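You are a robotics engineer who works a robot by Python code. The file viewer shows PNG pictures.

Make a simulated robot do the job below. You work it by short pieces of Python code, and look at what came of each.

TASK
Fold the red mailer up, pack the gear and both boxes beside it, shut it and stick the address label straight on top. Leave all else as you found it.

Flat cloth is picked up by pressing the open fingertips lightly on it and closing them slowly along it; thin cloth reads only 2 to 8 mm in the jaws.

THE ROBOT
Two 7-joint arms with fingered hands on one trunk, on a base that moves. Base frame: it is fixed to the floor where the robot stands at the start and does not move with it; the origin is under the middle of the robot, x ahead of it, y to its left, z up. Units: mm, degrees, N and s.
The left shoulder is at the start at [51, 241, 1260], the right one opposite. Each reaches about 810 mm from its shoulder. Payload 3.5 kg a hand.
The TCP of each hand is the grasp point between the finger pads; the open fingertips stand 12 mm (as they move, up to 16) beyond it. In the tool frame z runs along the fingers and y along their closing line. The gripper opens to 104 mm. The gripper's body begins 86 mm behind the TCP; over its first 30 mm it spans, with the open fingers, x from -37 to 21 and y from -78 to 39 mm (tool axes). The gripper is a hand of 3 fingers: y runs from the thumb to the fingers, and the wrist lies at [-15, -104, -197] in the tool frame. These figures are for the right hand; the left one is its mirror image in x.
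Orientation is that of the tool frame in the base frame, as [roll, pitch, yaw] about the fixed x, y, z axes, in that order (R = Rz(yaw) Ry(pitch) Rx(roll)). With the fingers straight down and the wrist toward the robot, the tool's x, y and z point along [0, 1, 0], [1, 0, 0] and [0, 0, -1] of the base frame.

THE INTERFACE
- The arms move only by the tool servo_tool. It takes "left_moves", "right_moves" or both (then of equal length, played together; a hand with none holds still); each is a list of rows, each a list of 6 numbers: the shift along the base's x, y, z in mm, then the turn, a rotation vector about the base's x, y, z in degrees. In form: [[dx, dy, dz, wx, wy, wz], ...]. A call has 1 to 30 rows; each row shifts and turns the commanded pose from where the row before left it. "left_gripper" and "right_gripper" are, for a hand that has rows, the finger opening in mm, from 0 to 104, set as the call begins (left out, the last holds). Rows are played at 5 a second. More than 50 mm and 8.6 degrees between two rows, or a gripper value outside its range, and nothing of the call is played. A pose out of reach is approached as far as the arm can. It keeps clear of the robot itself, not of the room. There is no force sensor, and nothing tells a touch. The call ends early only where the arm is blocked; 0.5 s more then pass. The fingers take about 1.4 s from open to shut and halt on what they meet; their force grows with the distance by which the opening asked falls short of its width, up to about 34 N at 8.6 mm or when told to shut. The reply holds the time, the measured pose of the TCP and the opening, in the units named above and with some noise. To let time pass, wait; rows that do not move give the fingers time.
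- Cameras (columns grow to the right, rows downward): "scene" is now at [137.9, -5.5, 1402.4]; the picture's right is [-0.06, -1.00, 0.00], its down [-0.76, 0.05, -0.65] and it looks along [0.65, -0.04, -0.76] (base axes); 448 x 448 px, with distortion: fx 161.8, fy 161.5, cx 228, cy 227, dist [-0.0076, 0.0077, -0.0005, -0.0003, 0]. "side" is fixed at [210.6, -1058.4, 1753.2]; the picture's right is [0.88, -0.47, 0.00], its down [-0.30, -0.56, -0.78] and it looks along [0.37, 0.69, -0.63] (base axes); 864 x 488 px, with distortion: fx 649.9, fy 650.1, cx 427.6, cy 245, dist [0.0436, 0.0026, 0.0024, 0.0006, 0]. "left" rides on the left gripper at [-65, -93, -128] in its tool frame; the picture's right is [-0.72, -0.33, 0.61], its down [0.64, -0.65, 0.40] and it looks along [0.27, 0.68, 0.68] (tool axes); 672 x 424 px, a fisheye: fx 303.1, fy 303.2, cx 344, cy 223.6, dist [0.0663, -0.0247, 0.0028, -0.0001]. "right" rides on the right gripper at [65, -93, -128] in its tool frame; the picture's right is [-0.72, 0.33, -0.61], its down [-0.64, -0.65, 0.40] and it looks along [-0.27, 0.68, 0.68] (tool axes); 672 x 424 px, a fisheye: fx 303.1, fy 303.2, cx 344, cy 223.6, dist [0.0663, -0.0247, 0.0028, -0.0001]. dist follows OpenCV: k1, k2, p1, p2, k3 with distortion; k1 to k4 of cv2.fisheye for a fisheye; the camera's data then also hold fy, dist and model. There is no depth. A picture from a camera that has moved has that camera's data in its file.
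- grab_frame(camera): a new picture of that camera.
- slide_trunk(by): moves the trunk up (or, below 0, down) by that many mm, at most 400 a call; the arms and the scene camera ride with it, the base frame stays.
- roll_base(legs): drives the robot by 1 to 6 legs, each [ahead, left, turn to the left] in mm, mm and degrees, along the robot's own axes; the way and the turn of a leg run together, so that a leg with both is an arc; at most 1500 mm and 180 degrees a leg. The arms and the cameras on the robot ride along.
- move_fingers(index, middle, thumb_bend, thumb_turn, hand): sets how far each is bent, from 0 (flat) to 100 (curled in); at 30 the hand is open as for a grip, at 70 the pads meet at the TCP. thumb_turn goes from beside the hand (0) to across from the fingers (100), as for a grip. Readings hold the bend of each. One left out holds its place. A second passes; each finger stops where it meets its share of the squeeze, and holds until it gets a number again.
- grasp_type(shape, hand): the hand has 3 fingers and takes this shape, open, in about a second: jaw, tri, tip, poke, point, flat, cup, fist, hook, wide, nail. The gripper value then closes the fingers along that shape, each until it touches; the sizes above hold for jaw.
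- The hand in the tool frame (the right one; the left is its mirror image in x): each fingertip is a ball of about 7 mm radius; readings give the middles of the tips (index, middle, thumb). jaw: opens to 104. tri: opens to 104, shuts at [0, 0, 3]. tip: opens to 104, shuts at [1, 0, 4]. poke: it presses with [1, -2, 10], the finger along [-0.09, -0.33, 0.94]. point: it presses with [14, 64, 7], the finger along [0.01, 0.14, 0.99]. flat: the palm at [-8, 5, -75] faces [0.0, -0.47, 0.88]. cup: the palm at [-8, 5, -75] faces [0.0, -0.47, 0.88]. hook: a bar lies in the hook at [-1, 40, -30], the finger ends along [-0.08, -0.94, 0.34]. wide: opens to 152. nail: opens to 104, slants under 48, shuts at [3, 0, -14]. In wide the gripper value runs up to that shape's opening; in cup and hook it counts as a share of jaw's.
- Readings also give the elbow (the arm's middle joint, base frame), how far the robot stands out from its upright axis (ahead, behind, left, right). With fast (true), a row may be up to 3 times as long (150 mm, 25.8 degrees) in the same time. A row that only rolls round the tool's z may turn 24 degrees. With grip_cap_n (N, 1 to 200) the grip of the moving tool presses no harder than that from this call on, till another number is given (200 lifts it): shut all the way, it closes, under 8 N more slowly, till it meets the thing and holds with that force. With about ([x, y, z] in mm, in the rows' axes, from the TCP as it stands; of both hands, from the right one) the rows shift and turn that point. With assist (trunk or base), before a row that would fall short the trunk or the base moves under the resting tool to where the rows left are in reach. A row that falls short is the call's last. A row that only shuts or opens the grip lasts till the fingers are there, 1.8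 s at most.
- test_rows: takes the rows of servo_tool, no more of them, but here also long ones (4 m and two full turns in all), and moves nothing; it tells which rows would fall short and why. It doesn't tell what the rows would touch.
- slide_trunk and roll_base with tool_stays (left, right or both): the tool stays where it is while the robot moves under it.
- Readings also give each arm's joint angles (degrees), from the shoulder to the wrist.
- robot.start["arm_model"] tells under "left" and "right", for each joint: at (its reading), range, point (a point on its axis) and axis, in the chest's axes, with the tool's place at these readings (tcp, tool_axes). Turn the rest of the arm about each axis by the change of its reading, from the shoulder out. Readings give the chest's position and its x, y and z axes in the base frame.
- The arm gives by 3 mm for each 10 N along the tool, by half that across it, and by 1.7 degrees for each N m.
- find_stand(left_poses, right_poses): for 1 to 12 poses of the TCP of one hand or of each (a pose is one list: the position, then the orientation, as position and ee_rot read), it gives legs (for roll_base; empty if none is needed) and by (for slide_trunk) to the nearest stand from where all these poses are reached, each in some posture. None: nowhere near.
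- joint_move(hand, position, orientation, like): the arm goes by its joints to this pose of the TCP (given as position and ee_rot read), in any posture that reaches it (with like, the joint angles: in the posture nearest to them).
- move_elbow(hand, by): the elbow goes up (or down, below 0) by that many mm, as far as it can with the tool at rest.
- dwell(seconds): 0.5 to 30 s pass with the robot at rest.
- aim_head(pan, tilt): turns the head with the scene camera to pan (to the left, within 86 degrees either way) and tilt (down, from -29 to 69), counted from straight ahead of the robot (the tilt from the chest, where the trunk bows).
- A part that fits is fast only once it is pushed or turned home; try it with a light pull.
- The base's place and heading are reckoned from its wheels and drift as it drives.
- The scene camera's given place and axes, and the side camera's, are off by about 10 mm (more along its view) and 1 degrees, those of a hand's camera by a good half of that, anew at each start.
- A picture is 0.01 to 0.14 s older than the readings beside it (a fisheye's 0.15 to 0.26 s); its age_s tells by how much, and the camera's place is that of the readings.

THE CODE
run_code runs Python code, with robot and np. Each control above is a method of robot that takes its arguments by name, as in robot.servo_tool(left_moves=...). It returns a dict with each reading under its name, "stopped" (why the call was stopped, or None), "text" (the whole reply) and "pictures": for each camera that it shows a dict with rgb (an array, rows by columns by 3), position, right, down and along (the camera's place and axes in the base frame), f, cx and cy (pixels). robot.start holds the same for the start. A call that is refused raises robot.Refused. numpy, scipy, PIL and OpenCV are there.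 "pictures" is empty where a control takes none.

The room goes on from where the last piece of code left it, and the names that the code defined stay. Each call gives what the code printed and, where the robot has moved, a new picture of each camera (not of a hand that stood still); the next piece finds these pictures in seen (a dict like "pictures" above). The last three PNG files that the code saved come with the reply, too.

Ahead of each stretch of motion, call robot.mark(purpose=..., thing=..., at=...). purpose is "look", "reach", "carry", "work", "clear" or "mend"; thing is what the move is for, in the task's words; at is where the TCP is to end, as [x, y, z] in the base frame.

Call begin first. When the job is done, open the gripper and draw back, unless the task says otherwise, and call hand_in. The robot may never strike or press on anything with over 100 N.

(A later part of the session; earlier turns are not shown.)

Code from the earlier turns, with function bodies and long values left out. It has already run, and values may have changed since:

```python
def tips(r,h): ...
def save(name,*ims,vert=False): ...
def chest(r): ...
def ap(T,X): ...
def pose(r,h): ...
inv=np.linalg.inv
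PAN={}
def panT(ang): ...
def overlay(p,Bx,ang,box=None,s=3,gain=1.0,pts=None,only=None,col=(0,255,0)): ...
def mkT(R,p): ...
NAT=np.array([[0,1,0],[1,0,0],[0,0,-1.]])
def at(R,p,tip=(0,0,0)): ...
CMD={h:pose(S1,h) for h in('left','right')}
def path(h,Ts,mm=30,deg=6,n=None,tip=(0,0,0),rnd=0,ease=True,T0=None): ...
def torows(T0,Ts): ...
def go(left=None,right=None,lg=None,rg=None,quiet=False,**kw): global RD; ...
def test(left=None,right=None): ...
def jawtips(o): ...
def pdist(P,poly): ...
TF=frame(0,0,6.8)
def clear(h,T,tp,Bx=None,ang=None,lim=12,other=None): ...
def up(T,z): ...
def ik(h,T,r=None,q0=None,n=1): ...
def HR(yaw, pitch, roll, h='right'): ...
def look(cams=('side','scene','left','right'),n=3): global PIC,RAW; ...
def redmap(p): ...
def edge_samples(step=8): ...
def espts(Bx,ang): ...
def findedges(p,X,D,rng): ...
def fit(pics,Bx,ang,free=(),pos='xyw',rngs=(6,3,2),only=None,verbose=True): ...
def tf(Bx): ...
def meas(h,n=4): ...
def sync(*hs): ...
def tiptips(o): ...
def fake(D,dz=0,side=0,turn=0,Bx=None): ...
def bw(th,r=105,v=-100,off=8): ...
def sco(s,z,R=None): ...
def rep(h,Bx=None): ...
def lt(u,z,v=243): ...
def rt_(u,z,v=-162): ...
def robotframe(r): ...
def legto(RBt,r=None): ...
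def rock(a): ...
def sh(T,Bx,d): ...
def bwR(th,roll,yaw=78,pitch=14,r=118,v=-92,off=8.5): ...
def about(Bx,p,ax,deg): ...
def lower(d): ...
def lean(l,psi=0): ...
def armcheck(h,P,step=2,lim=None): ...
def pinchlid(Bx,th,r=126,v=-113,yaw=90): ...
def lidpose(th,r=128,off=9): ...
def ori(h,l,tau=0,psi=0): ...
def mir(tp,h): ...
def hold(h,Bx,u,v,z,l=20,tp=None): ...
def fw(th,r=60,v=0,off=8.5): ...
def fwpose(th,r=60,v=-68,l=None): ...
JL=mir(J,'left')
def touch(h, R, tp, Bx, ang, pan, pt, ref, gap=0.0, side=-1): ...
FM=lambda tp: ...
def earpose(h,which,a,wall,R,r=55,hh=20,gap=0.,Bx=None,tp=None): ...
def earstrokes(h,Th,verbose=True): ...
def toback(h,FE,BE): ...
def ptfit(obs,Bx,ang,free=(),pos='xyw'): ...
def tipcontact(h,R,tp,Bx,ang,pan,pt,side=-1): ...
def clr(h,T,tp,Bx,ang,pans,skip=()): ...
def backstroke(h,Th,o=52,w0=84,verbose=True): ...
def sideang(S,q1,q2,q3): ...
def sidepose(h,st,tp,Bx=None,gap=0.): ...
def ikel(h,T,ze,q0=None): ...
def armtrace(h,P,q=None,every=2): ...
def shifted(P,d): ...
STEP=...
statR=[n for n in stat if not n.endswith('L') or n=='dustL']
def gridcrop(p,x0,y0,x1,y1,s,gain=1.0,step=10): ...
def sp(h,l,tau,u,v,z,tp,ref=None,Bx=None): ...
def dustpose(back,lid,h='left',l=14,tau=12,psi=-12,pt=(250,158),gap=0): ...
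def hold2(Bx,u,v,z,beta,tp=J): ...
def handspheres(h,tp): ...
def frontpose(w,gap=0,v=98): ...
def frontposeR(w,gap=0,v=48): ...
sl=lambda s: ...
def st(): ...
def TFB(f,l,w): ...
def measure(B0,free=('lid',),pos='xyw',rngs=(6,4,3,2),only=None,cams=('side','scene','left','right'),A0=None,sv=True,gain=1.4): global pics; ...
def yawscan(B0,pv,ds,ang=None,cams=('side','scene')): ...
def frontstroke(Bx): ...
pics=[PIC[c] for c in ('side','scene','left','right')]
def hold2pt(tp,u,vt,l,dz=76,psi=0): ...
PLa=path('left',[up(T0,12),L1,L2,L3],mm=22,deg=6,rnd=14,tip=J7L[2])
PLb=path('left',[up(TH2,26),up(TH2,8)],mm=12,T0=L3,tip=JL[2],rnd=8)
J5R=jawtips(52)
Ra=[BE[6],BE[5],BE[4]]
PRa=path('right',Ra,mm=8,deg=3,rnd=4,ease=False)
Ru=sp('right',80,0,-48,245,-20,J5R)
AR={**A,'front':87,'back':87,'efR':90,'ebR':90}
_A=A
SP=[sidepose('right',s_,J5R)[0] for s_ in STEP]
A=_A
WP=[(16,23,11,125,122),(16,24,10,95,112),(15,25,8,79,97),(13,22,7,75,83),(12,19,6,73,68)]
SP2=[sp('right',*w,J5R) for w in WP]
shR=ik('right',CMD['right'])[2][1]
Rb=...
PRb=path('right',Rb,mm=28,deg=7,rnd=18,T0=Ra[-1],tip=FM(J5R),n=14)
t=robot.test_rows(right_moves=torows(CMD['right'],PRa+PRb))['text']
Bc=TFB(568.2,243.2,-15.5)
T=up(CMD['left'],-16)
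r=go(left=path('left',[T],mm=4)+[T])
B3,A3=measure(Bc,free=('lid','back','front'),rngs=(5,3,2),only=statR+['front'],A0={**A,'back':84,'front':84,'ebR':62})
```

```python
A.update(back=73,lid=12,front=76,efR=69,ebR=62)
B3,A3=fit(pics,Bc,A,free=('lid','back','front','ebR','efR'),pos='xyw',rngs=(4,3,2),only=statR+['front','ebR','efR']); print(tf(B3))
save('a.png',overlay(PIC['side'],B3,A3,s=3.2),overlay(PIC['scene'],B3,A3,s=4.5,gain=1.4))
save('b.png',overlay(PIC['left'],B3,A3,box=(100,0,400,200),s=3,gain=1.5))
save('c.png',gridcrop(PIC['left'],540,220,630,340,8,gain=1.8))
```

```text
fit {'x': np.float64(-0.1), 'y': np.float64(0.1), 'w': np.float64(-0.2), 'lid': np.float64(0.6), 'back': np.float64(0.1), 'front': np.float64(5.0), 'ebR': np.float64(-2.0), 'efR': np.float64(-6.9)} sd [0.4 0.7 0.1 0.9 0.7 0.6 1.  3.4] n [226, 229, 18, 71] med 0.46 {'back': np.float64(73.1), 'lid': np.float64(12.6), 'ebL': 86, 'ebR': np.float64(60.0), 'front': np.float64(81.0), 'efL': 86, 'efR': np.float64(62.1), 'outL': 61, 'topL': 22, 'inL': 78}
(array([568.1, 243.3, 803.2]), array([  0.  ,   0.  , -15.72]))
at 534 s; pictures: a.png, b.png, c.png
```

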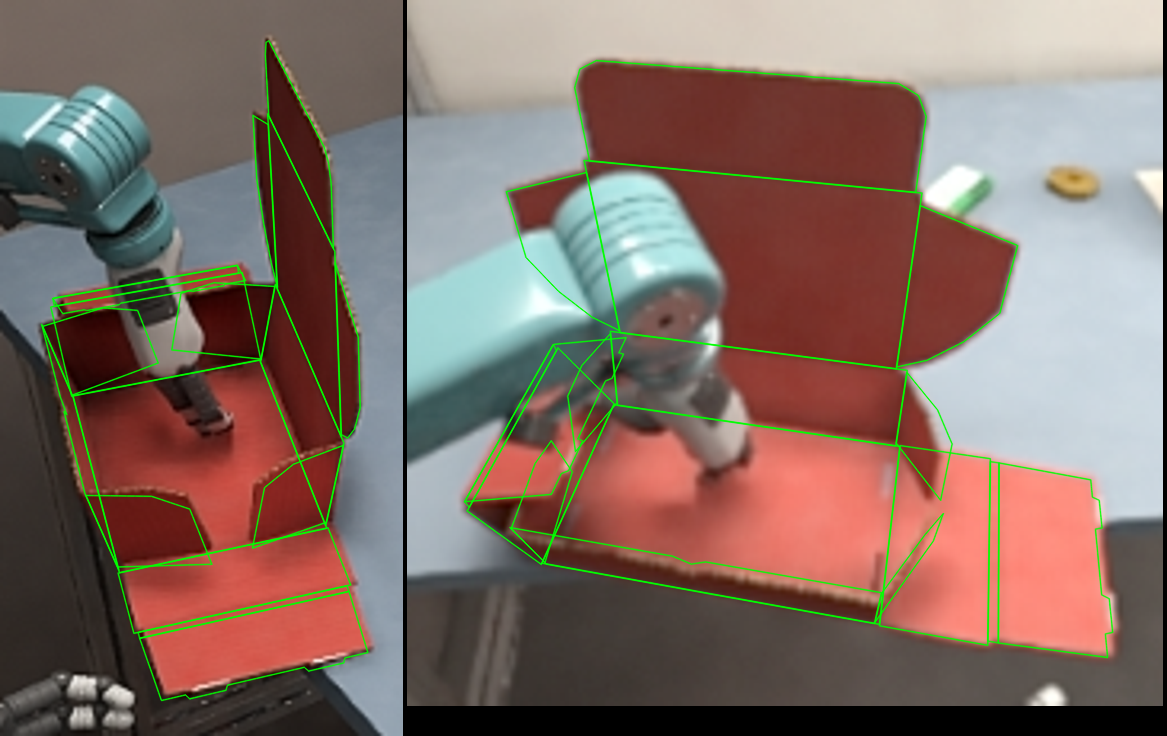

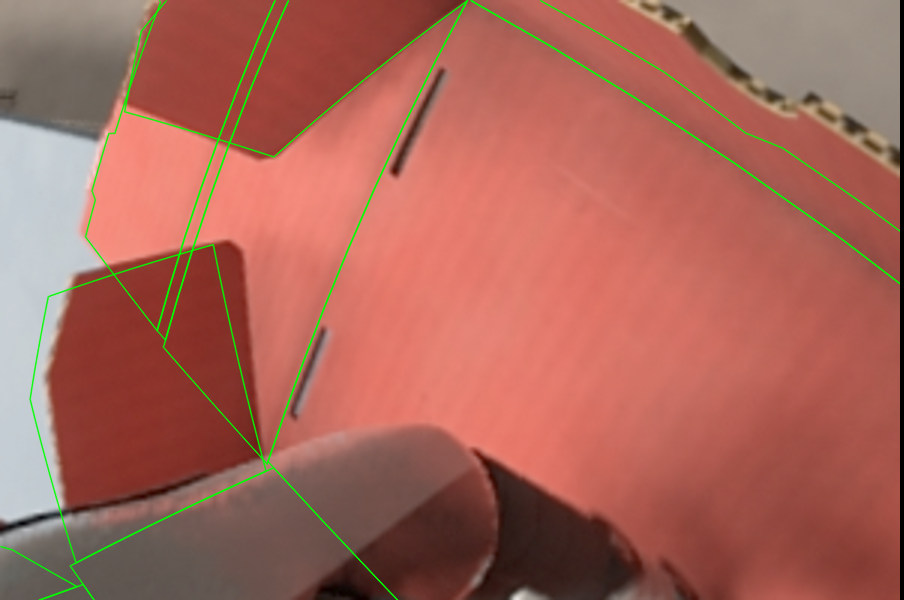

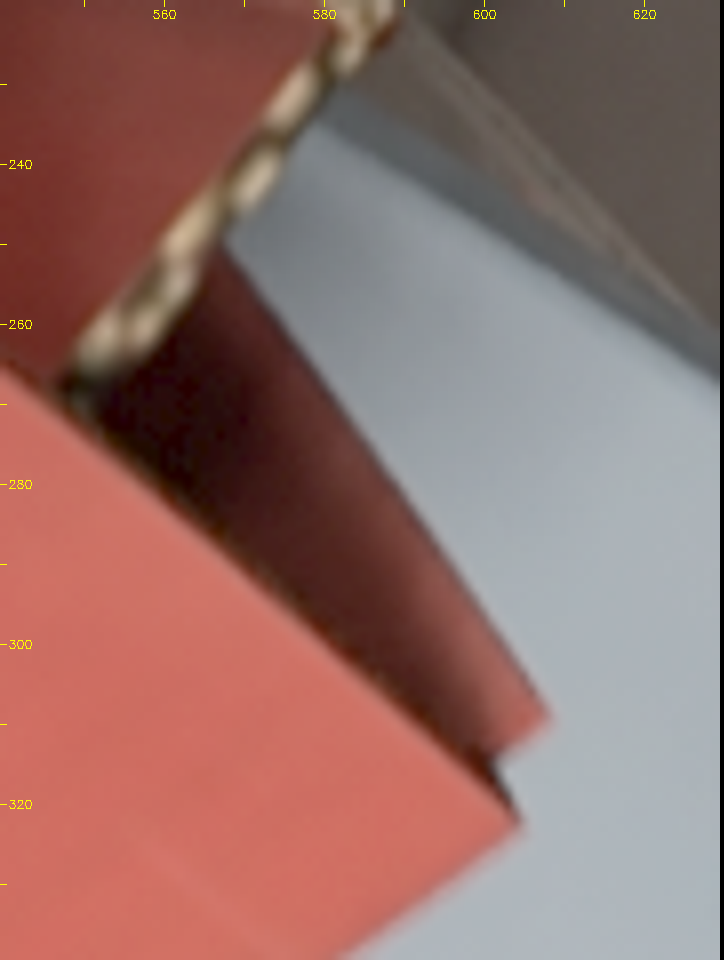

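```python
ps,pc,pl,pr=pics
obs=[(pl,'ebR',(81,-197),(179,79.5)),(pl,'ebR',(134,-197),(125.3,91.7)),(pl,'ebR',(147,-172),(116,124)),(pl,'efR',(-81,-197),(189.3,53.5)),(pl,'efR',(-134,-197),(141.3,34.7)),(pl,'front',(-152,122.5),(587,221)),(pl,'front',(-152,11),(366,33)),(pl,'front',(-152,-11),(329,10)),
(pl,'floor',(-58,-119.7,0),(247.7,23)),(pl,'floor',(-24,-119.7,0),(231.3,58.7)),(pl,'floor',(24,-119.7,0),(208,109)),(pl,'floor',(58,-119.7,0),(197.7,139)),(pl,'outL',(-79,201.5),(608.5,309))]
B4,A4=ptfit(obs,B3,{**A3,'front':76},('front','back','efR','ebR','outL'),'xy')
Bc=TFB(568.1,243.3,-15.6); A.update(front=A4['front'],back=73.5,lid=12.3,efR=A4['efR'],ebR=A4['ebR'])
def earpt(pan,ang,h,r): return ap(panT(ang)[pan],np.array([[(1 if pan[1]=='b' else -1)*(78+h),-(122.5+r),-1.]]))[0]
p0=earpt('ebR',A,47,48); p1=earpt('ebR',{**A,'back':90.5},47,48); print(p0.round(1),p1.round(1))
J3=jawtips(36)
for l in (12,20):
  for psi in (-25,-20,20):
    T=Bc@mkT(ori('right',l,2,psi),p0); T1=Bc@mkT(ori('right',l,2,psi),p1)
    print(l,psi,ap(inv(Bc)@T,J3).round().tolist(),clear('right',T,J3,Bc,A,lim=12,other=(CMD['left'],JL)),clear('right',T1,jawtips(3),Bc,{**A,'back':90.5},lim=12,other=(CMD['left'],JL)))
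```

```text
ptfit (array([566.5, 242.1, 803.2]), array([  0.  ,   0.  , -15.72])) {'back': 77.3, 'lid': 12.6, 'ebL': 86.0, 'ebR': 68.8, 'front': 76.8, 'efL': 86.0, 'efR': 67.8, 'outL': 58.9, 'topL': 22.0, 'inL': 78.0} res [2.4 1.2 1.7 1.1 1.9 4.7 1.7 1.6 1.6 2.  2.  1.3 0.6]
[  48.4 -139.9   56.8] [  32.8 -139.9   45.6]
12 -25 [[54.0, -115.0, 53.0], [70.0, -122.0, 56.0], [38.0, -163.0, 53.0]] {'ebR': (1, 'middle3')} {'lid': (10, 'middle1'), 'ebR': (-7, 'middle3'), 'dustR': (10, 'middle1')}
12 -20 [[52.0, -115.0, 53.0], [68.0, -120.0, 56.0], [40.0, -164.0, 53.0]] {'ebR': (4, 'middle3')} {'ebR': (-7, 'middle3'), 'dustR': (12, 'palm')}
12 20 [[35.0, -118.0, 53.0], [51.0, -112.0, 56.0], [58.0, -164.0, 53.0]] {} {'ebR': (0, 'thumb3'), 'dustR': (-11, 'flange')}
20 -25 [[55.0, -115.0, 52.0], [70.0, -122.0, 57.0], [39.0, -164.0, 54.0]] {'ebR': (2, 'middle3')} {'ebR': (-7, 'middle3')}
20 -20 [[53.0, -115.0, 52.0], [68.0, -120.0, 57.0], [41.0, -164.0, 54.0]] {'ebR': (4, 'middle3')} {'ebR': (-7, 'middle3')}
20 20 [[35.0, -118.0, 52.0], [51.0, -112.0, 57.0], [58.0, -163.0, 54.0]] {} {'ebR': (0, 'thumb3'), 'dustR': (4, 'flange')}
at 534 s; pictures: none, as the robot has not moved
```

```python
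A.update(back=75,lid=10.7,ebR=68.5,efR=68,front=76.8,outL=59)
p0=earpt('ebR',A,46,48); G0=Bc@mkT(ori('right',16,2,12),p0)
Wr=[sp('right',66,0,-106,245,18,J5R),sp('right',42,2,-55,222,62,J5R),sp('right',24,2,10,150,104,J5R),sh(G0,Bc,(-6,-2,42)),G0]
P=path('right',Wr,mm=28,deg=7,rnd=18,tip=FM(J5R))
J4=jawtips(40)
for T in P: print(ap(inv(Bc)@T,J4).round().tolist(),clear('right',T,J4,Bc,A,lim=10,other=(CMD['left'],JL)))
print(robot.test_rows(right_moves=torows(CMD['right'],P))['text'][:300]); armtrace('right',P,every=3)
```

```text
[[-104.0, -252.0, -25.0], [-100.0, -252.0, -8.0], [-104.0, -306.0, -18.0]] {}
[[-107.0, -251.0, -2.0], [-101.0, -251.0, 14.0], [-106.0, -306.0, 4.0]] {}
[[-103.0, -248.0, 16.0], [-94.0, -248.0, 31.0], [-101.0, -302.0, 22.0]] {}
[[-90.0, -242.0, 29.0], [-80.0, -241.0, 43.0], [-87.0, -296.0, 34.0]] {}
[[-77.0, -235.0, 42.0], [-65.0, -235.0, 54.0], [-73.0, -290.0, 46.0]] {}
[[-62.0, -227.0, 55.0], [-49.0, -227.0, 66.0], [-57.0, -282.0, 58.0]] {}
[[-46.0, -211.0, 67.0], [-32.0, -210.0, 77.0], [-41.0, -265.0, 70.0]] {}
[[-30.0, -193.0, 78.0], [-16.0, -192.0, 87.0], [-25.0, -247.0, 81.0]] {}
[[-14.0, -175.0, 89.0], [1.0, -174.0, 97.0], [-9.0, -229.0, 91.0]] {}
[[1.0, -156.0, 98.0], [17.0, -156.0, 104.0], [8.0, -211.0, 100.0]] {}
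[[16.0, -137.0, 97.0], [32.0, -135.0, 102.0], [27.0, -191.0, 98.0]] {}
[[28.0, -120.0, 89.0], [45.0, -116.0, 93.0], [45.0, -172.0, 89.0]] {}
[[34.0, -115.0, 64.0], [50.0, -112.0, 68.0], [52.0, -167.0, 65.0]] {}
[[36.0, -115.0, 51.0], [52.0, -111.0, 55.0], [53.0, -167.0, 52.0]] {}
right hand would fall short: row 4, 5, 6, 7, 8, 9, 10 (row 4: joint 4 at its end (1 is at the shoulder); short by 7.0 mm and 2.0 degrees; another posture of the arm reaches the last pose; with assist the robot looks for a place from which the rows are in reach)
right fingertips at the last pose, as 
0 elb [ 111. -271. 1001.] wr [182. -48. 848.] q [ -6.  61. -65. 124. -91. -50.  35.] 0.0
3 elb [ 134. -299. 1050.] wr [233. -57. 952.] q [ -4.  72. -53. 144. -46. -41.  17.] 7.0
6 elb [ 190. -295. 1046.] wr [ 339.  -58. 1035.] q [ 21.  68. -43. 144.  28. -45. -15.] 8.1
9 elb [ 280. -248. 1016.] wr [ 434.  -26. 1089.] q [ 45.  52. -45. 131.  56. -64. -23.] 0.0
12 elb [ 328. -200. 1003.] wr [ 528.  -13. 1061.] q [ 53.  40. -49. 107.  72. -66. -45.] 0.0
13 elb [ 326. -198.  998.] wr [ 530.  -13. 1048.] q [ 51.  39. -49. 105.  72. -64. -46.] 0.0
at 536 s; pictures: scene, side
```

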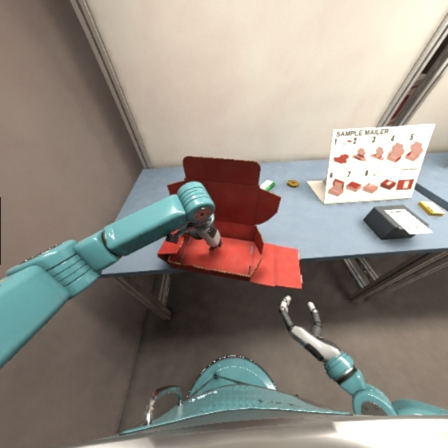

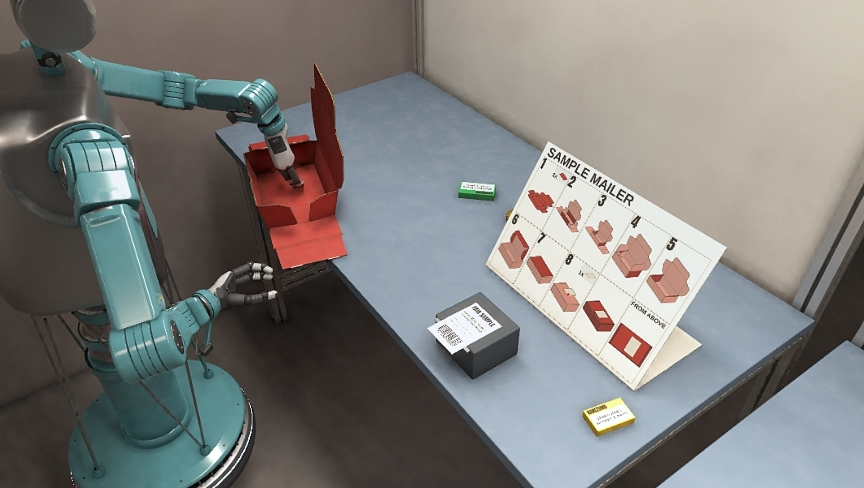

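```python
import inspect
look()
for c in PIC: print(c, PIC[c]['rgb'].shape)
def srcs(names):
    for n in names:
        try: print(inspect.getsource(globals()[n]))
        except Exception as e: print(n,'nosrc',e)
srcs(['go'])
import dis
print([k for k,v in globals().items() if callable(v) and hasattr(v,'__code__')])
from PIL import Image
Image.fromarray(PIC['side']['rgb'].astype('uint8')).save('s.png')
Image.fromarray(PIC['scene']['rgb'].astype('uint8')).resize((896,896)).save('c.png')
Image.fromarray(np.vstack([PIC['left']['rgb'],PIC['right']['rgb']]).astype('uint8')).save('h.png')
```

```text
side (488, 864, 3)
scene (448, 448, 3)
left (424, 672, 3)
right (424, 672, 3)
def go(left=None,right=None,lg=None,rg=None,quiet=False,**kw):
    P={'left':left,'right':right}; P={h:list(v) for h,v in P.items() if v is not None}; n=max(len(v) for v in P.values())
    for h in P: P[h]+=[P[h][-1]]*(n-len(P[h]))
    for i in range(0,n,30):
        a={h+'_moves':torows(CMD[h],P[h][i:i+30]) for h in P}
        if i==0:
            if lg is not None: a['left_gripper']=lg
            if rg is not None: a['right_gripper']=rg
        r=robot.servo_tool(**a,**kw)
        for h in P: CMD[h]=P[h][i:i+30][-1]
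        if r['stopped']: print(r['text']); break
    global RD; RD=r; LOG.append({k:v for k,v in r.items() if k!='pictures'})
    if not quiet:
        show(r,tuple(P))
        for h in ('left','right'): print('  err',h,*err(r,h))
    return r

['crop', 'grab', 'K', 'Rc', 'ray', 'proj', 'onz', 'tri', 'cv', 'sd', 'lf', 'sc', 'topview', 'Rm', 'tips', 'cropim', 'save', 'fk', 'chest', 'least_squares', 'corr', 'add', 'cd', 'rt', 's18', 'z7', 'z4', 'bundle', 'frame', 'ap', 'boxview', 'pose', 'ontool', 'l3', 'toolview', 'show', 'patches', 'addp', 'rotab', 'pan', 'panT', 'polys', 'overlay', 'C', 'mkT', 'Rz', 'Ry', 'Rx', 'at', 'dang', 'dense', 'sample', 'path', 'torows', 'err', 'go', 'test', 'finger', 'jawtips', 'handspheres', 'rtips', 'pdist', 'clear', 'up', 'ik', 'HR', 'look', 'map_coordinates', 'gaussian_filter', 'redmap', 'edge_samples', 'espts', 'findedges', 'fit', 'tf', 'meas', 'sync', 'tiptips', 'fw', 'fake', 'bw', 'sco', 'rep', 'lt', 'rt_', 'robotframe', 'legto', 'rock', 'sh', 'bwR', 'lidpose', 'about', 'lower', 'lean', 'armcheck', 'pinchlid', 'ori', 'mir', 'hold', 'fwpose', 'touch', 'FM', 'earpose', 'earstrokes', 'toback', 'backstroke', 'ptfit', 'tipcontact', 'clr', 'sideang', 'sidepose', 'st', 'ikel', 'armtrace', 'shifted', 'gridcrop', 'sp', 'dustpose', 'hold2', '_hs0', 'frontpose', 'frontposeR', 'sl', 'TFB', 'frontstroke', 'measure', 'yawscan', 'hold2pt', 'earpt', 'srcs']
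at 545 s; pictures: s.png, c.png, h.png
```

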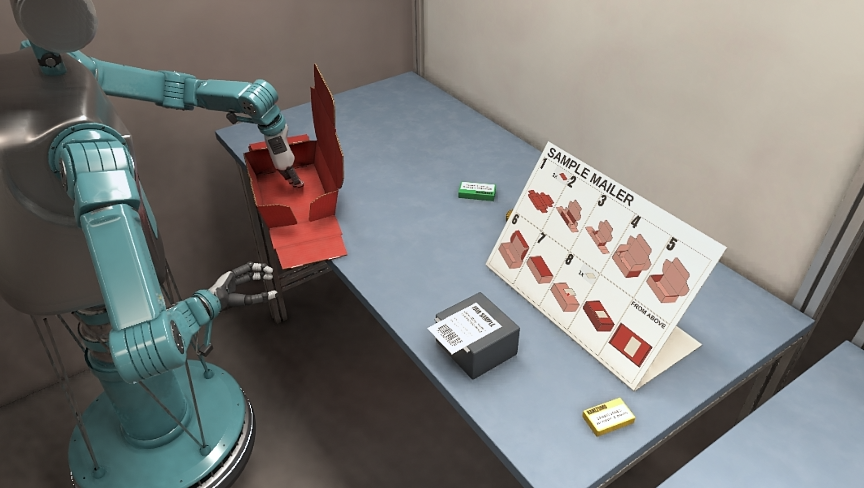

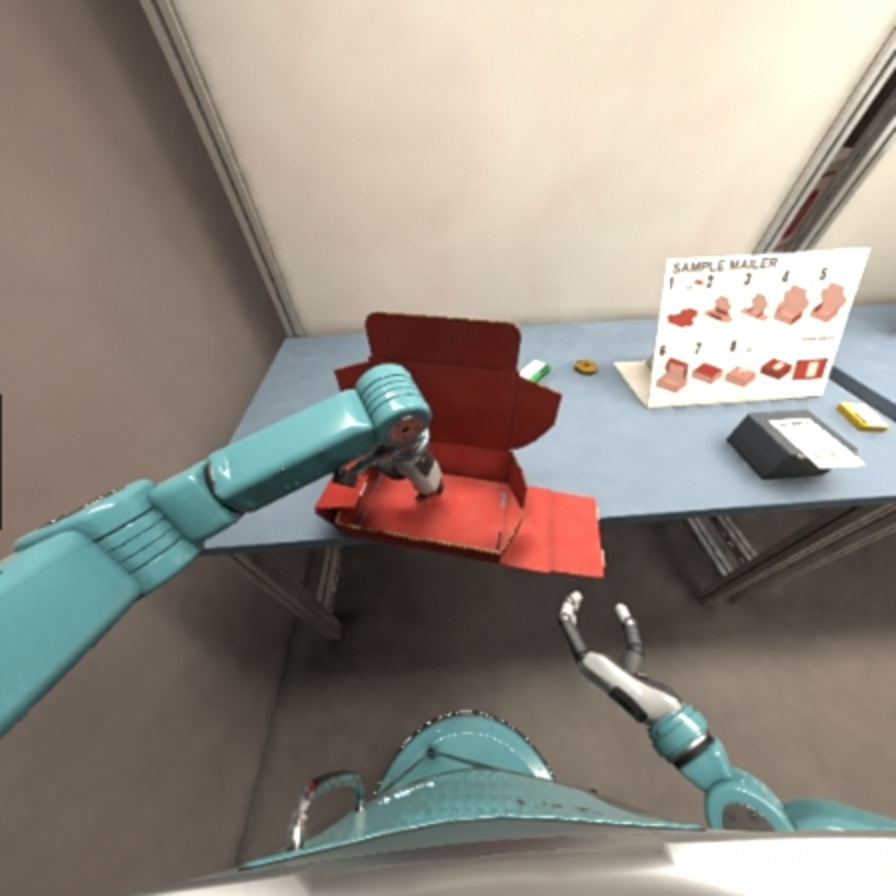

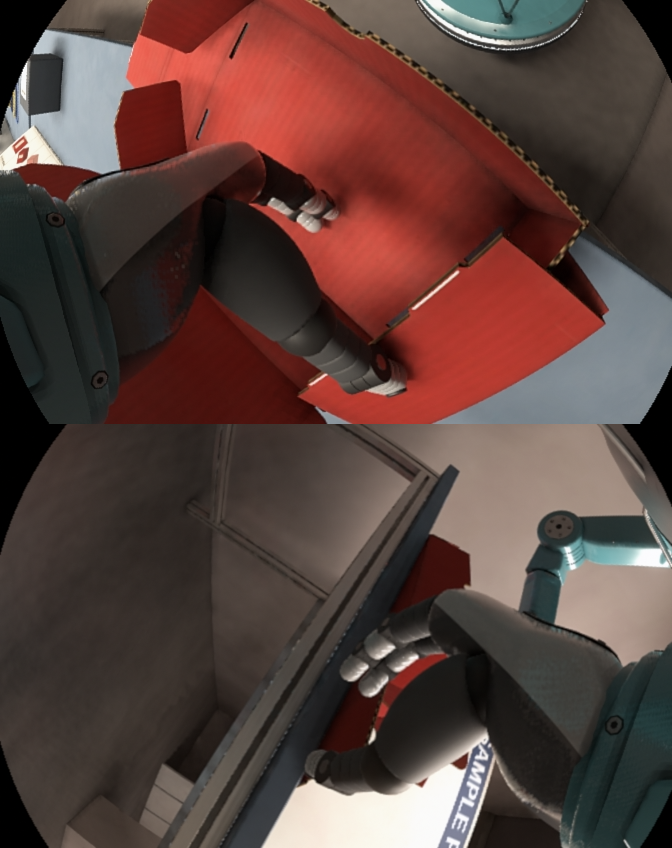

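```python
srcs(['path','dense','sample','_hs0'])
for n,(par,hp,ax,poly) in PAN.items(): print(n,par,hp,ax,np.array(poly).round(1)[:,:2].tolist())
print(NAT); print(RD['text'])
```

```text
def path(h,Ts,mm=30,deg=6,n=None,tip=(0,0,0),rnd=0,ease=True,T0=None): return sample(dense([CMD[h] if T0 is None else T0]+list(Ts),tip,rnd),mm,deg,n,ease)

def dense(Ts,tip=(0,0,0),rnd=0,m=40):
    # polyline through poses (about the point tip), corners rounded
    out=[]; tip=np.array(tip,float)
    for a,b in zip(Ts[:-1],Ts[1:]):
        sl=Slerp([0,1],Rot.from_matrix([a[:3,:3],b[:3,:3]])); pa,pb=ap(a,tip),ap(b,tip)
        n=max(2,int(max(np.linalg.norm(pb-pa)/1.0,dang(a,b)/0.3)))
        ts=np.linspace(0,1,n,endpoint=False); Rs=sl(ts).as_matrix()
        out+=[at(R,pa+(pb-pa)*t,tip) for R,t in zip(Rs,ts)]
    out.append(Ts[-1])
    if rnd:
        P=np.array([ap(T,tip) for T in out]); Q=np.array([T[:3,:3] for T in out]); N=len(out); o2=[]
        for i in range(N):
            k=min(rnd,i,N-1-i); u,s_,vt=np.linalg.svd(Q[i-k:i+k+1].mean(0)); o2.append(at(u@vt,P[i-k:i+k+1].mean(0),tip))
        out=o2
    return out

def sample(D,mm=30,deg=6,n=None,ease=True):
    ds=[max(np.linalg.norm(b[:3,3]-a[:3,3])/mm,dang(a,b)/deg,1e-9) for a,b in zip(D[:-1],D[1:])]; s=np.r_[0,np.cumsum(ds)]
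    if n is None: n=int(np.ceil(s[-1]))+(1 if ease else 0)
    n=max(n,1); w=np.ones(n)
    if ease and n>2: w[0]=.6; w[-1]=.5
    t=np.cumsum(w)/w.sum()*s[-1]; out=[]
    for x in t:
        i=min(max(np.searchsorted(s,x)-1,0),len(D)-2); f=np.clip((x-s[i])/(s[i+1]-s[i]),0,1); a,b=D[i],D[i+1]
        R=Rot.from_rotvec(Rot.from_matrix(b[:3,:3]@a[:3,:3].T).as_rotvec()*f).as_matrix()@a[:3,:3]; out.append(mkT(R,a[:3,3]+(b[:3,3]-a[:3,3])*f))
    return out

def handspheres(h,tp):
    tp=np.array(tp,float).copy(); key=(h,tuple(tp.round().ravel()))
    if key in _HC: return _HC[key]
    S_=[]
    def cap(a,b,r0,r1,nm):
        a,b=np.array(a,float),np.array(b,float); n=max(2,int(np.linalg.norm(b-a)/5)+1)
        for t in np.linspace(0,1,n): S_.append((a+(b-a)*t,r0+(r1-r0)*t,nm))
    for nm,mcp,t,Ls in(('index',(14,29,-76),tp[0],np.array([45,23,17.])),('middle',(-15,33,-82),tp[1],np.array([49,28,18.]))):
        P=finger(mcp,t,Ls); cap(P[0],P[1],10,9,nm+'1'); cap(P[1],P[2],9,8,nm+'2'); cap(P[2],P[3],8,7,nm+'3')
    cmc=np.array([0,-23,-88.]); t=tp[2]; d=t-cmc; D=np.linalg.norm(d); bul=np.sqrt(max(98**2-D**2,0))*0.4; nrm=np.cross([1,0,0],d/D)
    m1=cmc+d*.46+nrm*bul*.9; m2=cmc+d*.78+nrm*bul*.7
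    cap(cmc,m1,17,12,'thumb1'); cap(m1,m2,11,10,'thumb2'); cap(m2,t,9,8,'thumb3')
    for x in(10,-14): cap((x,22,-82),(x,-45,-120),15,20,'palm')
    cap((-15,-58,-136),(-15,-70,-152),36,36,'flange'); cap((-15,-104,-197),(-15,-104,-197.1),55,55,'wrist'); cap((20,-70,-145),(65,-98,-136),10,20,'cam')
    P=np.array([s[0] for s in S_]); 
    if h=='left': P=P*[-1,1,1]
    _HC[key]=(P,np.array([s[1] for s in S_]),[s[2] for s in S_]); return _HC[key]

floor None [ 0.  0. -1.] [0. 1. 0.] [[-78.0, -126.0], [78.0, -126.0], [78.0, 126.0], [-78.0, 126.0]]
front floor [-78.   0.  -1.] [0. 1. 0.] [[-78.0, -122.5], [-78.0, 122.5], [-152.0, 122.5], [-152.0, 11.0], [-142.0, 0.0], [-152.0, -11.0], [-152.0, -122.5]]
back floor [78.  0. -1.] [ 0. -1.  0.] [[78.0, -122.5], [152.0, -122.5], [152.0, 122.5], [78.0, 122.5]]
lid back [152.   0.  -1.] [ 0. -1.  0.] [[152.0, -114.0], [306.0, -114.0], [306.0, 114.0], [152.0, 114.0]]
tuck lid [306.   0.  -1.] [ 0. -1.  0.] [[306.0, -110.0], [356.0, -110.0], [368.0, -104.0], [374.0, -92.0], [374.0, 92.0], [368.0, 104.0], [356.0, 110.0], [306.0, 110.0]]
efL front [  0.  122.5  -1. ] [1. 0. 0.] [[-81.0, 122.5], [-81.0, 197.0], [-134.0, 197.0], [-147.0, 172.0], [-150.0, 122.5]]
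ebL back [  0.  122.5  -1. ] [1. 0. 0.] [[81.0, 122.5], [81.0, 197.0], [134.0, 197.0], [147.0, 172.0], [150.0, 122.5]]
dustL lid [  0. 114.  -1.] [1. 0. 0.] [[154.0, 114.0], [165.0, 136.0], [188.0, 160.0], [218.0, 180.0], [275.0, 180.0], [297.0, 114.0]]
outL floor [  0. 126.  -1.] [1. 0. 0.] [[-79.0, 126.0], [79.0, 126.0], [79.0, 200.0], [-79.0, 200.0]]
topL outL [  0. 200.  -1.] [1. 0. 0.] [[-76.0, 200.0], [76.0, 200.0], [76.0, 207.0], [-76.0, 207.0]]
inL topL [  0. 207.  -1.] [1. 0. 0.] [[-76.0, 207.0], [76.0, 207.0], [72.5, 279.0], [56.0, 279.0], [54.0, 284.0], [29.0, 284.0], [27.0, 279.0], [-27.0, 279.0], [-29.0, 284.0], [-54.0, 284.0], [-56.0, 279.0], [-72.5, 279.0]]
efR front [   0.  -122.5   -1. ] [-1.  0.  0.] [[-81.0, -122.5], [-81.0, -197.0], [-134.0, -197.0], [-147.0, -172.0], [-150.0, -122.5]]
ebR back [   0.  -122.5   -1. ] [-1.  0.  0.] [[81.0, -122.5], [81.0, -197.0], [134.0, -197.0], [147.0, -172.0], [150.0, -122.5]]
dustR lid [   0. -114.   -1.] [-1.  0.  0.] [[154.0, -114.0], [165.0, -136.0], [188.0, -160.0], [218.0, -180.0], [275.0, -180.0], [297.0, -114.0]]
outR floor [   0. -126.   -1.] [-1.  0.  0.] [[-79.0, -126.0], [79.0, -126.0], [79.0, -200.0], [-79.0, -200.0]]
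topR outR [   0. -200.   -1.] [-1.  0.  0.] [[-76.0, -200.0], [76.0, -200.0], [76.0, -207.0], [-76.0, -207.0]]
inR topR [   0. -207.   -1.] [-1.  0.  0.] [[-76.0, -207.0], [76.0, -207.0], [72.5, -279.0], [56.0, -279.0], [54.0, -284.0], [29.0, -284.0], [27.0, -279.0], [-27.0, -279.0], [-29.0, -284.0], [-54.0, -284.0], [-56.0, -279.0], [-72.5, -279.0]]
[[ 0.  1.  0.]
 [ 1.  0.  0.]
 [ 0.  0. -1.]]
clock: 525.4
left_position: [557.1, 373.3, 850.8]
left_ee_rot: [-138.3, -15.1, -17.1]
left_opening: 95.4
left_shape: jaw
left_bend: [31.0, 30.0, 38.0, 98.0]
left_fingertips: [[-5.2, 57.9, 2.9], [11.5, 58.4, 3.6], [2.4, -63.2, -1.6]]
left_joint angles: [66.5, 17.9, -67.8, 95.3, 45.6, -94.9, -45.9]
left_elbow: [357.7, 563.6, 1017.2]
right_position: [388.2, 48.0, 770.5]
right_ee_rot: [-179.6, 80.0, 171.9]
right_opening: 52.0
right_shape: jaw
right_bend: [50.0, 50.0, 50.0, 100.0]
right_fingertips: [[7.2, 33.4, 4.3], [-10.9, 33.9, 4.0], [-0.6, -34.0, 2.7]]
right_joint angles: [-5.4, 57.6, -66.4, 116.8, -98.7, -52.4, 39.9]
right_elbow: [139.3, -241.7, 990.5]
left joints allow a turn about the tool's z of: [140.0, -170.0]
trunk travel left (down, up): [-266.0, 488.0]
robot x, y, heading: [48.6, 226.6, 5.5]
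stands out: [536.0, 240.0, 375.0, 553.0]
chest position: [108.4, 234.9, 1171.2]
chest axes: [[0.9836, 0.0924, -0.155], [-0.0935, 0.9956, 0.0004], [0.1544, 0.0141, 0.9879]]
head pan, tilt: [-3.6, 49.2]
at 545 s; pictures: none, as the robot has not moved
```

```python
im=Image.fromarray(PIC['side']['rgb'].astype('uint8'))
im.crop((480,135,735,400)).resize((1275,1325),Image.LANCZOS).save('s.png')
im.crop((225,55,365,285)).resize((840,1380),Image.LANCZOS).save('c.png')
Image.fromarray(PIC['left']['rgb'].astype('uint8')).resize((1344,848),Image.LANCZOS).save('h.png')
```

```text
at 545 s; pictures: s.png, c.png, h.png
```

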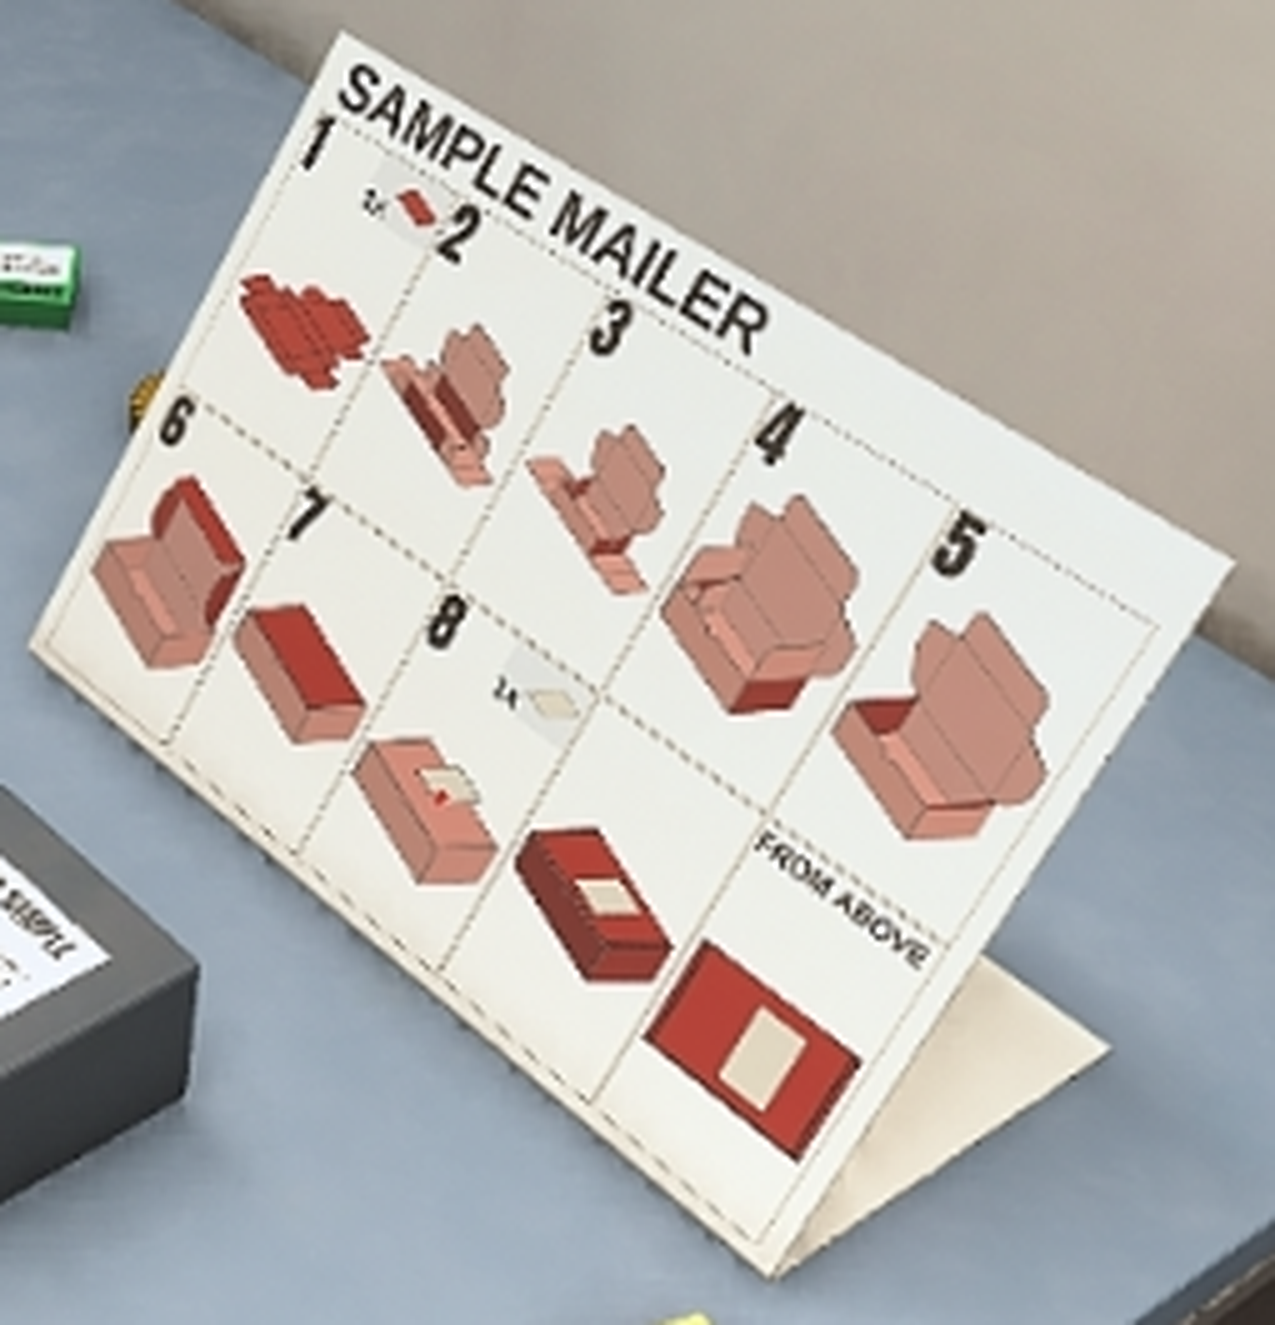

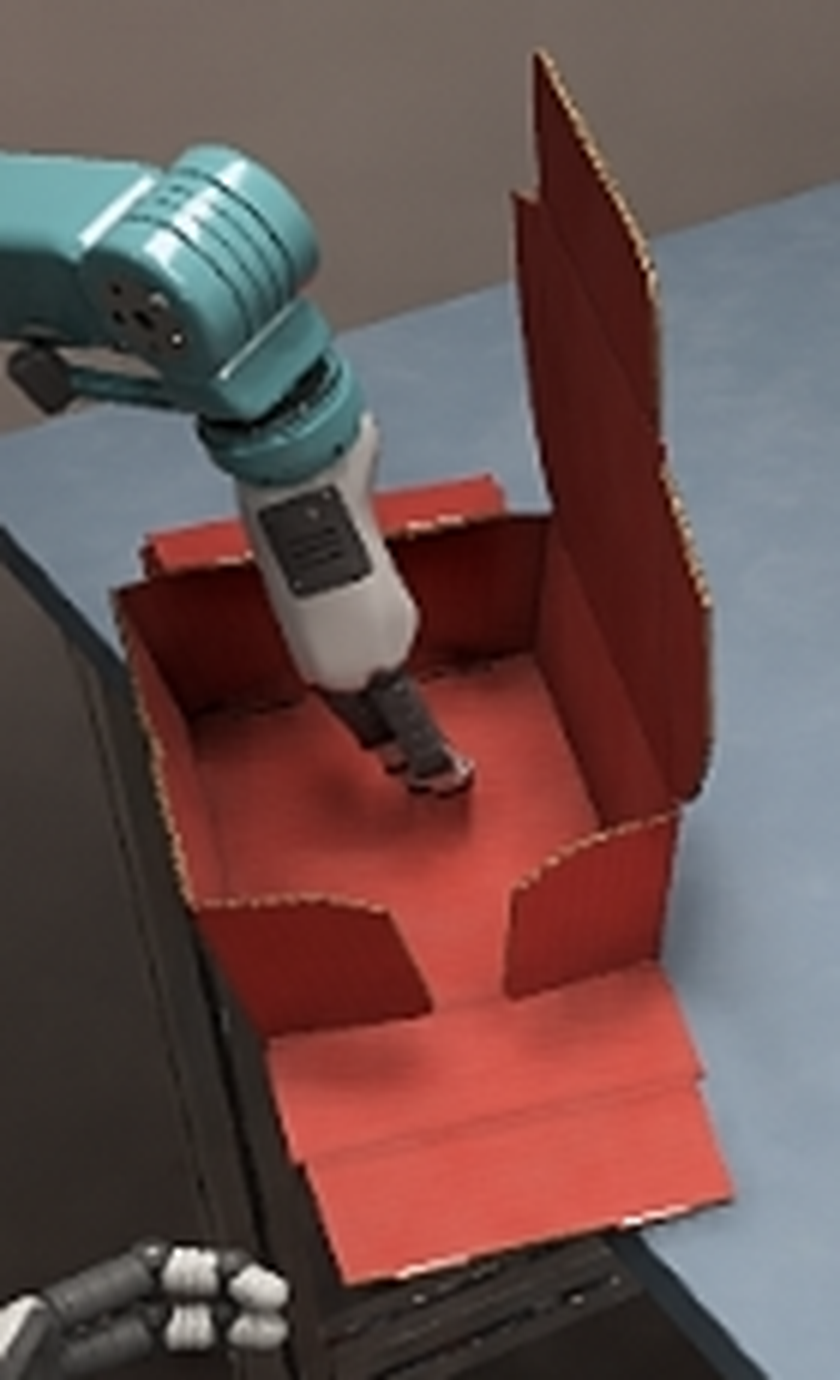

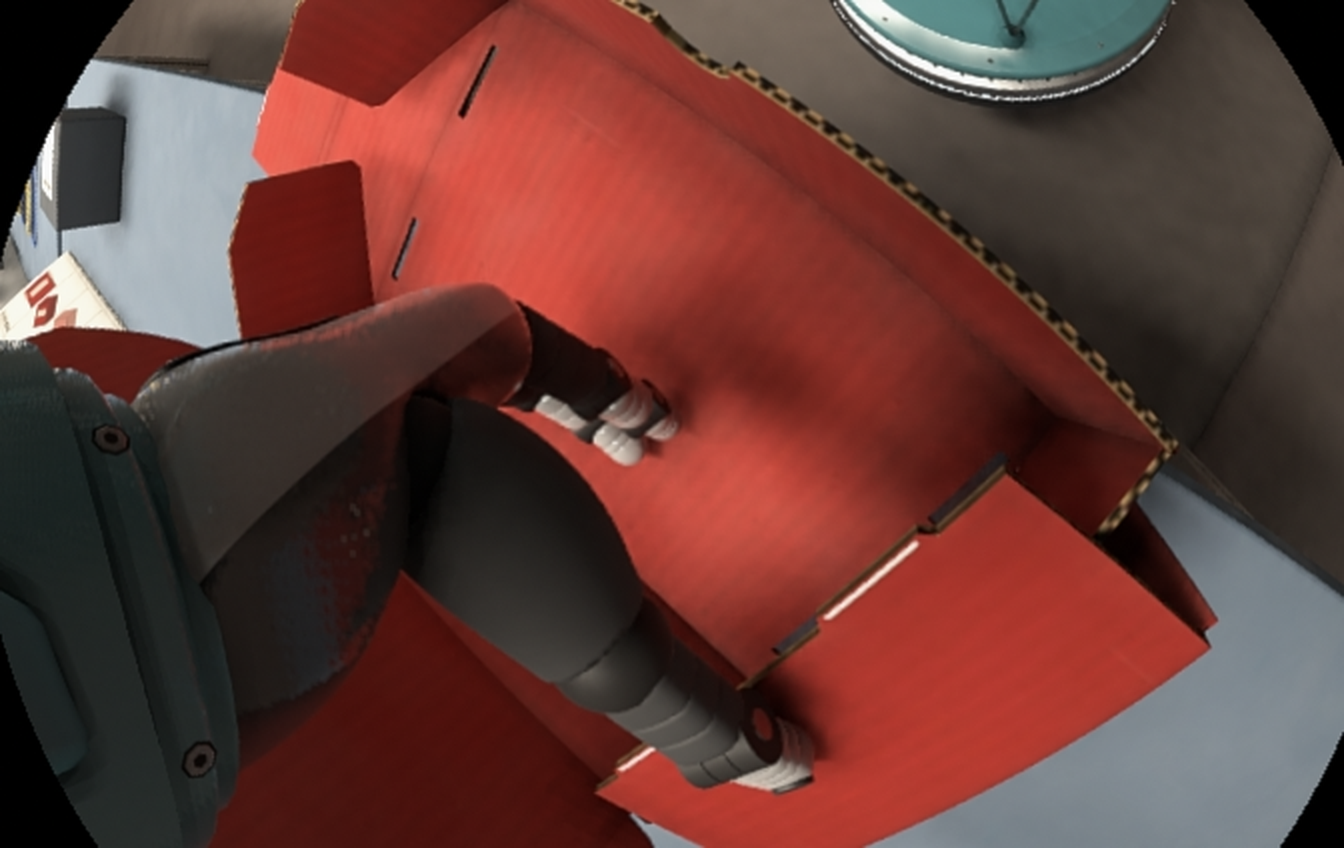

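```python
Bi=inv(Bc)
TL=pose(RD,'left'); tpL=np.array(RD['left_fingertips']); tL=ap(Bi,tips(RD,'left')); print('left tips',tL.round(1))
print('wrist',ap(Bi@TL,np.array([[15,-104,-197.]])).round())
axl=(tL[2]-tL[0])/np.linalg.norm(tL[2]-tL[0])
for th in (10,15,20,25):
    M=about(Bc,tL[0],axl,th); T=M@TL
    print(th,'wrist',ap(Bi@T,np.array([[15,-104,-197.]])).round(),'tips',ap(Bi@T,tpL).round(1).tolist(),clear('left',T,tpL,Bc,{**A,'back':88,'lid':2},lim=25))
print(CMD['right'].round(2)); print(J5R)
p0=earpt('ebR',A,46,48); A1={**A,'back':88,'ebR':91}; p1=earpt('ebR',A1,46,48); print(p0,p1)
q0=earpt('efR',A,46,48); A2={**A1,'front':88,'efR':91}; q1=earpt('efR',A2,46,48); print(q0,q1)
G0=Bc@mkT(ori('right',16,2,12),p0)
print('G0 tips',ap(Bi@G0,jawtips(40)).round(), clear('right',G0,jawtips(40),Bc,A,lim=20))
for psi in (12,-12,22,-22):
    R=ori('right',16,2,psi); n=panT(A)['ebR'][:3,2]; print(psi,R[:,1].round(2),n.round(2),np.degrees(np.arccos(abs(R[:,1]@n))).round(1))
```

```text
left tips [[ 11.2  25.3   7. ]
 [ 27.4  23.1  10.5]
 [  9.5 114.   90. ]]
wrist [[-37.  20. 260.]]
10 wrist [[ -4.  17. 264.]] tips [[11.2, 25.3, 7.0], [27.9, 25.1, 8.4], [9.5, 114.0, 90.0]] {'table': (2, 'index3'), 'floor': (0, 'index3'), 'ebL': (21, 'thumb3'), 'inL': (-8, 'thumb3')}
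15 wrist [[ 13.  17. 265.]] tips [[11.2, 25.3, 7.0], [27.9, 26.0, 7.3], [9.5, 114.0, 90.0]] {'table': (2, 'index3'), 'floor': (0, 'index3'), 'lid': (22, 'wrist'), 'tuck': (12, 'wrist'), 'ebL': (21, 'thumb3'), 'inL': (-8, 'thumb3')}
20 wrist [[ 30.  18. 264.]] tips [[11.2, 25.3, 7.0], [27.9, 27.0, 6.3], [9.5, 114.0, 90.0]] {'table': (1, 'middle3'), 'floor': (-1, 'middle3'), 'lid': (7, 'wrist'), 'tuck': (-5, 'wrist'), 'ebL': (21, 'thumb3'), 'inL': (-8, 'thumb3')}
25 wrist [[ 47.  20. 263.]] tips [[11.2, 25.3, 7.0], [27.7, 28.0, 5.2], [9.5, 114.0, 90.0]] {'table': (0, 'middle3'), 'floor': (-2, 'middle3'), 'lid': (-7, 'wrist'), 'tuck': (-22, 'wrist'), 'ebL': (21, 'thumb3'), 'inL': (-8, 'thumb3')}
[[-1.7000e-01  1.5000e-01  9.7000e-01  3.8933e+02]
 [ 3.0000e-02  9.9000e-01 -1.5000e-01  4.8930e+01]
 [-9.8000e-01  0.0000e+00 -1.7000e-01  7.7141e+02]
 [ 0.0000e+00  0.0000e+00  0.0000e+00  1.0000e+00]]
[[  6.    32.75   3.5 ]
 [-11.    33.25   4.2 ]
 [  0.   -33.5    2.5 ]]
[  46.76738688 -140.09205888   54.99145776] [  31.64192333 -121.66228449   46.64689875]
[ -45.17518131 -140.48111648   53.94734505] [ -31.64192333 -121.66228449   46.64689875]
G0 tips [[  36. -115.   51.]
 [  52. -111.   55.]
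 [  53. -167.   52.]] {'ebR': (17, 'middle3')}
12 [-0.22  0.98  0.03] [-0.35  0.93  0.09] 9.0
-12 [0.2  0.98 0.03] [-0.35  0.93  0.09] 32.4
22 [-0.38  0.92  0.03] [-0.35  0.93  0.09] 3.9
-22 [0.37 0.93 0.03] [-0.35  0.93  0.09] 42.3
at 545 s; pictures: none, as the robot has not moved
```

```python
G0=Bc@mkT(ori('right',15,3,18),p0)
def follow(G,pan,a0,a1): return Bc@panT(a1)[pan]@inv(panT(a0)[pan])@Bi@G
G1=follow(G0,'ebR',A,A1)
print('G1',(Bi@G1).round(2))
W=[sp('right',66,0,-108,245,18,J5R),sp('right',40,4,-40,232,40,J5R),Bc@at(ori('right',19,4,10),(22,-188,72),FM(J5R)),Bc@at(ori('right',13,3,16),(30,-152,104),FM(J5R)),sh(G0,Bc,(-8,-4,50)),G0]
PR=path('right',W,mm=32,deg=7,tip=FM(J5R),rnd=14)
print(len(PR))
ML=lambda th: about(Bc,tL[0],axl,th)
TH3=ML(19)@CMD['left']
PL=[ML(19*s)@CMD['left'] for s in np.clip((np.arange(len(PR))+1-6)/(len(PR)-8),0,1)]
test(left=PL,right=PR)
for i,T in enumerate(PR): print(i,ap(Bi@T,J5R).round().astype(int).tolist(),clear('right',T,J5R,Bc,A,lim=14,other=(ML(19)@TL,tpL)))
armcheck('left',PL); armtrace('right',PR+[G1],every=3)
```

```text
G1 [[-8.9000e-01  6.0000e-02  4.5000e-01  3.1640e+01]
 [ 4.0000e-02  1.0000e+00 -6.0000e-02 -1.2166e+02]
 [-4.6000e-01 -4.0000e-02 -8.9000e-01  4.6650e+01]
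 [ 0.0000e+00  0.0000e+00  0.0000e+00  1.0000e+00]]
15
left every row is in reach
left fingertips at the last pose, as now bent (base frame): [[548.0, 335.0, 804.0], [565.0, 334.0, 802.0], [559.0, 424.0, 883.0]]
right every row is in reach
right fingertips at the last pose, as now bent (base frame): [[550.0, 194.0, 853.0], [567.0, 198.0, 858.0], [568.0, 129.0, 853.0]]
0 [[-105, -246, -25], [-100, -246, -8], [-104, -312, -19]] {}
1 [[-109, -246, -2], [-103, -245, 14], [-108, -312, 4]] {}
2 [[-104, -244, 13], [-96, -243, 28], [-102, -310, 18]] {}
3 [[-88, -240, 19], [-78, -240, 33], [-84, -307, 24]] {}
4 [[-72, -237, 25], [-60, -237, 38], [-67, -303, 28]] {}
5 [[-56, -234, 31], [-43, -233, 43], [-49, -300, 33]] {}
6 [[-39, -226, 39], [-25, -226, 49], [-30, -292, 40]] {}
7 [[-22, -214, 49], [-7, -213, 57], [-10, -280, 50]] {}
8 [[-4, -202, 59], [11, -200, 66], [11, -267, 59]] {}
9 [[12, -189, 71], [28, -185, 76], [30, -253, 69]] {}
10 [[19, -168, 89], [35, -164, 93], [41, -231, 88]] {}
11 [[22, -143, 102], [38, -138, 105], [47, -205, 101]] {}
12 [[24, -116, 96], [40, -110, 99], [51, -177, 95]] {}
13 [[29, -112, 66], [45, -106, 70], [56, -173, 66]] {}
14 [[32, -110, 52], [47, -105, 55], [58, -171, 51]] {}
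left elbow l 481.0 525.0 elbow z min 1016.0 f there 415.0 wrist l 260.0 279.0 z min 1057.0 ik err 0.0 q [  69.   10.  -64.   76.   53. -101.  -43.]
0 elb [ 111. -270. 1001.] wr [182. -47. 847.] q [ -6.  61. -65. 124. -91. -50.  35.] 0.0
3 elb [ 146. -303. 1058.] wr [233. -61. 948.] q [  4.  74. -62. 143. -48. -42.  21.] 0.0
6 elb [ 193. -310. 1092.] wr [ 338.  -86. 1008.] q [ 35.  77. -64. 139.  18. -30.  -4.] 0.0
9 elb [ 271. -283. 1078.] wr [ 471.  -87. 1061.] q [ 60.  64. -65. 119.  84. -45. -47.] 0.0
12 elb [ 347. -227. 1067.] wr [ 537.  -23. 1091.] q [ 69.  47. -66. 106.  89. -58. -49.] 0.0
15 elb [ 327. -191.  992.] wr [ 461.   50. 1036.] q [ 52.  38. -61. 119.  36. -64. -12.] 0.0
at 548 s; pictures: scene, side
```

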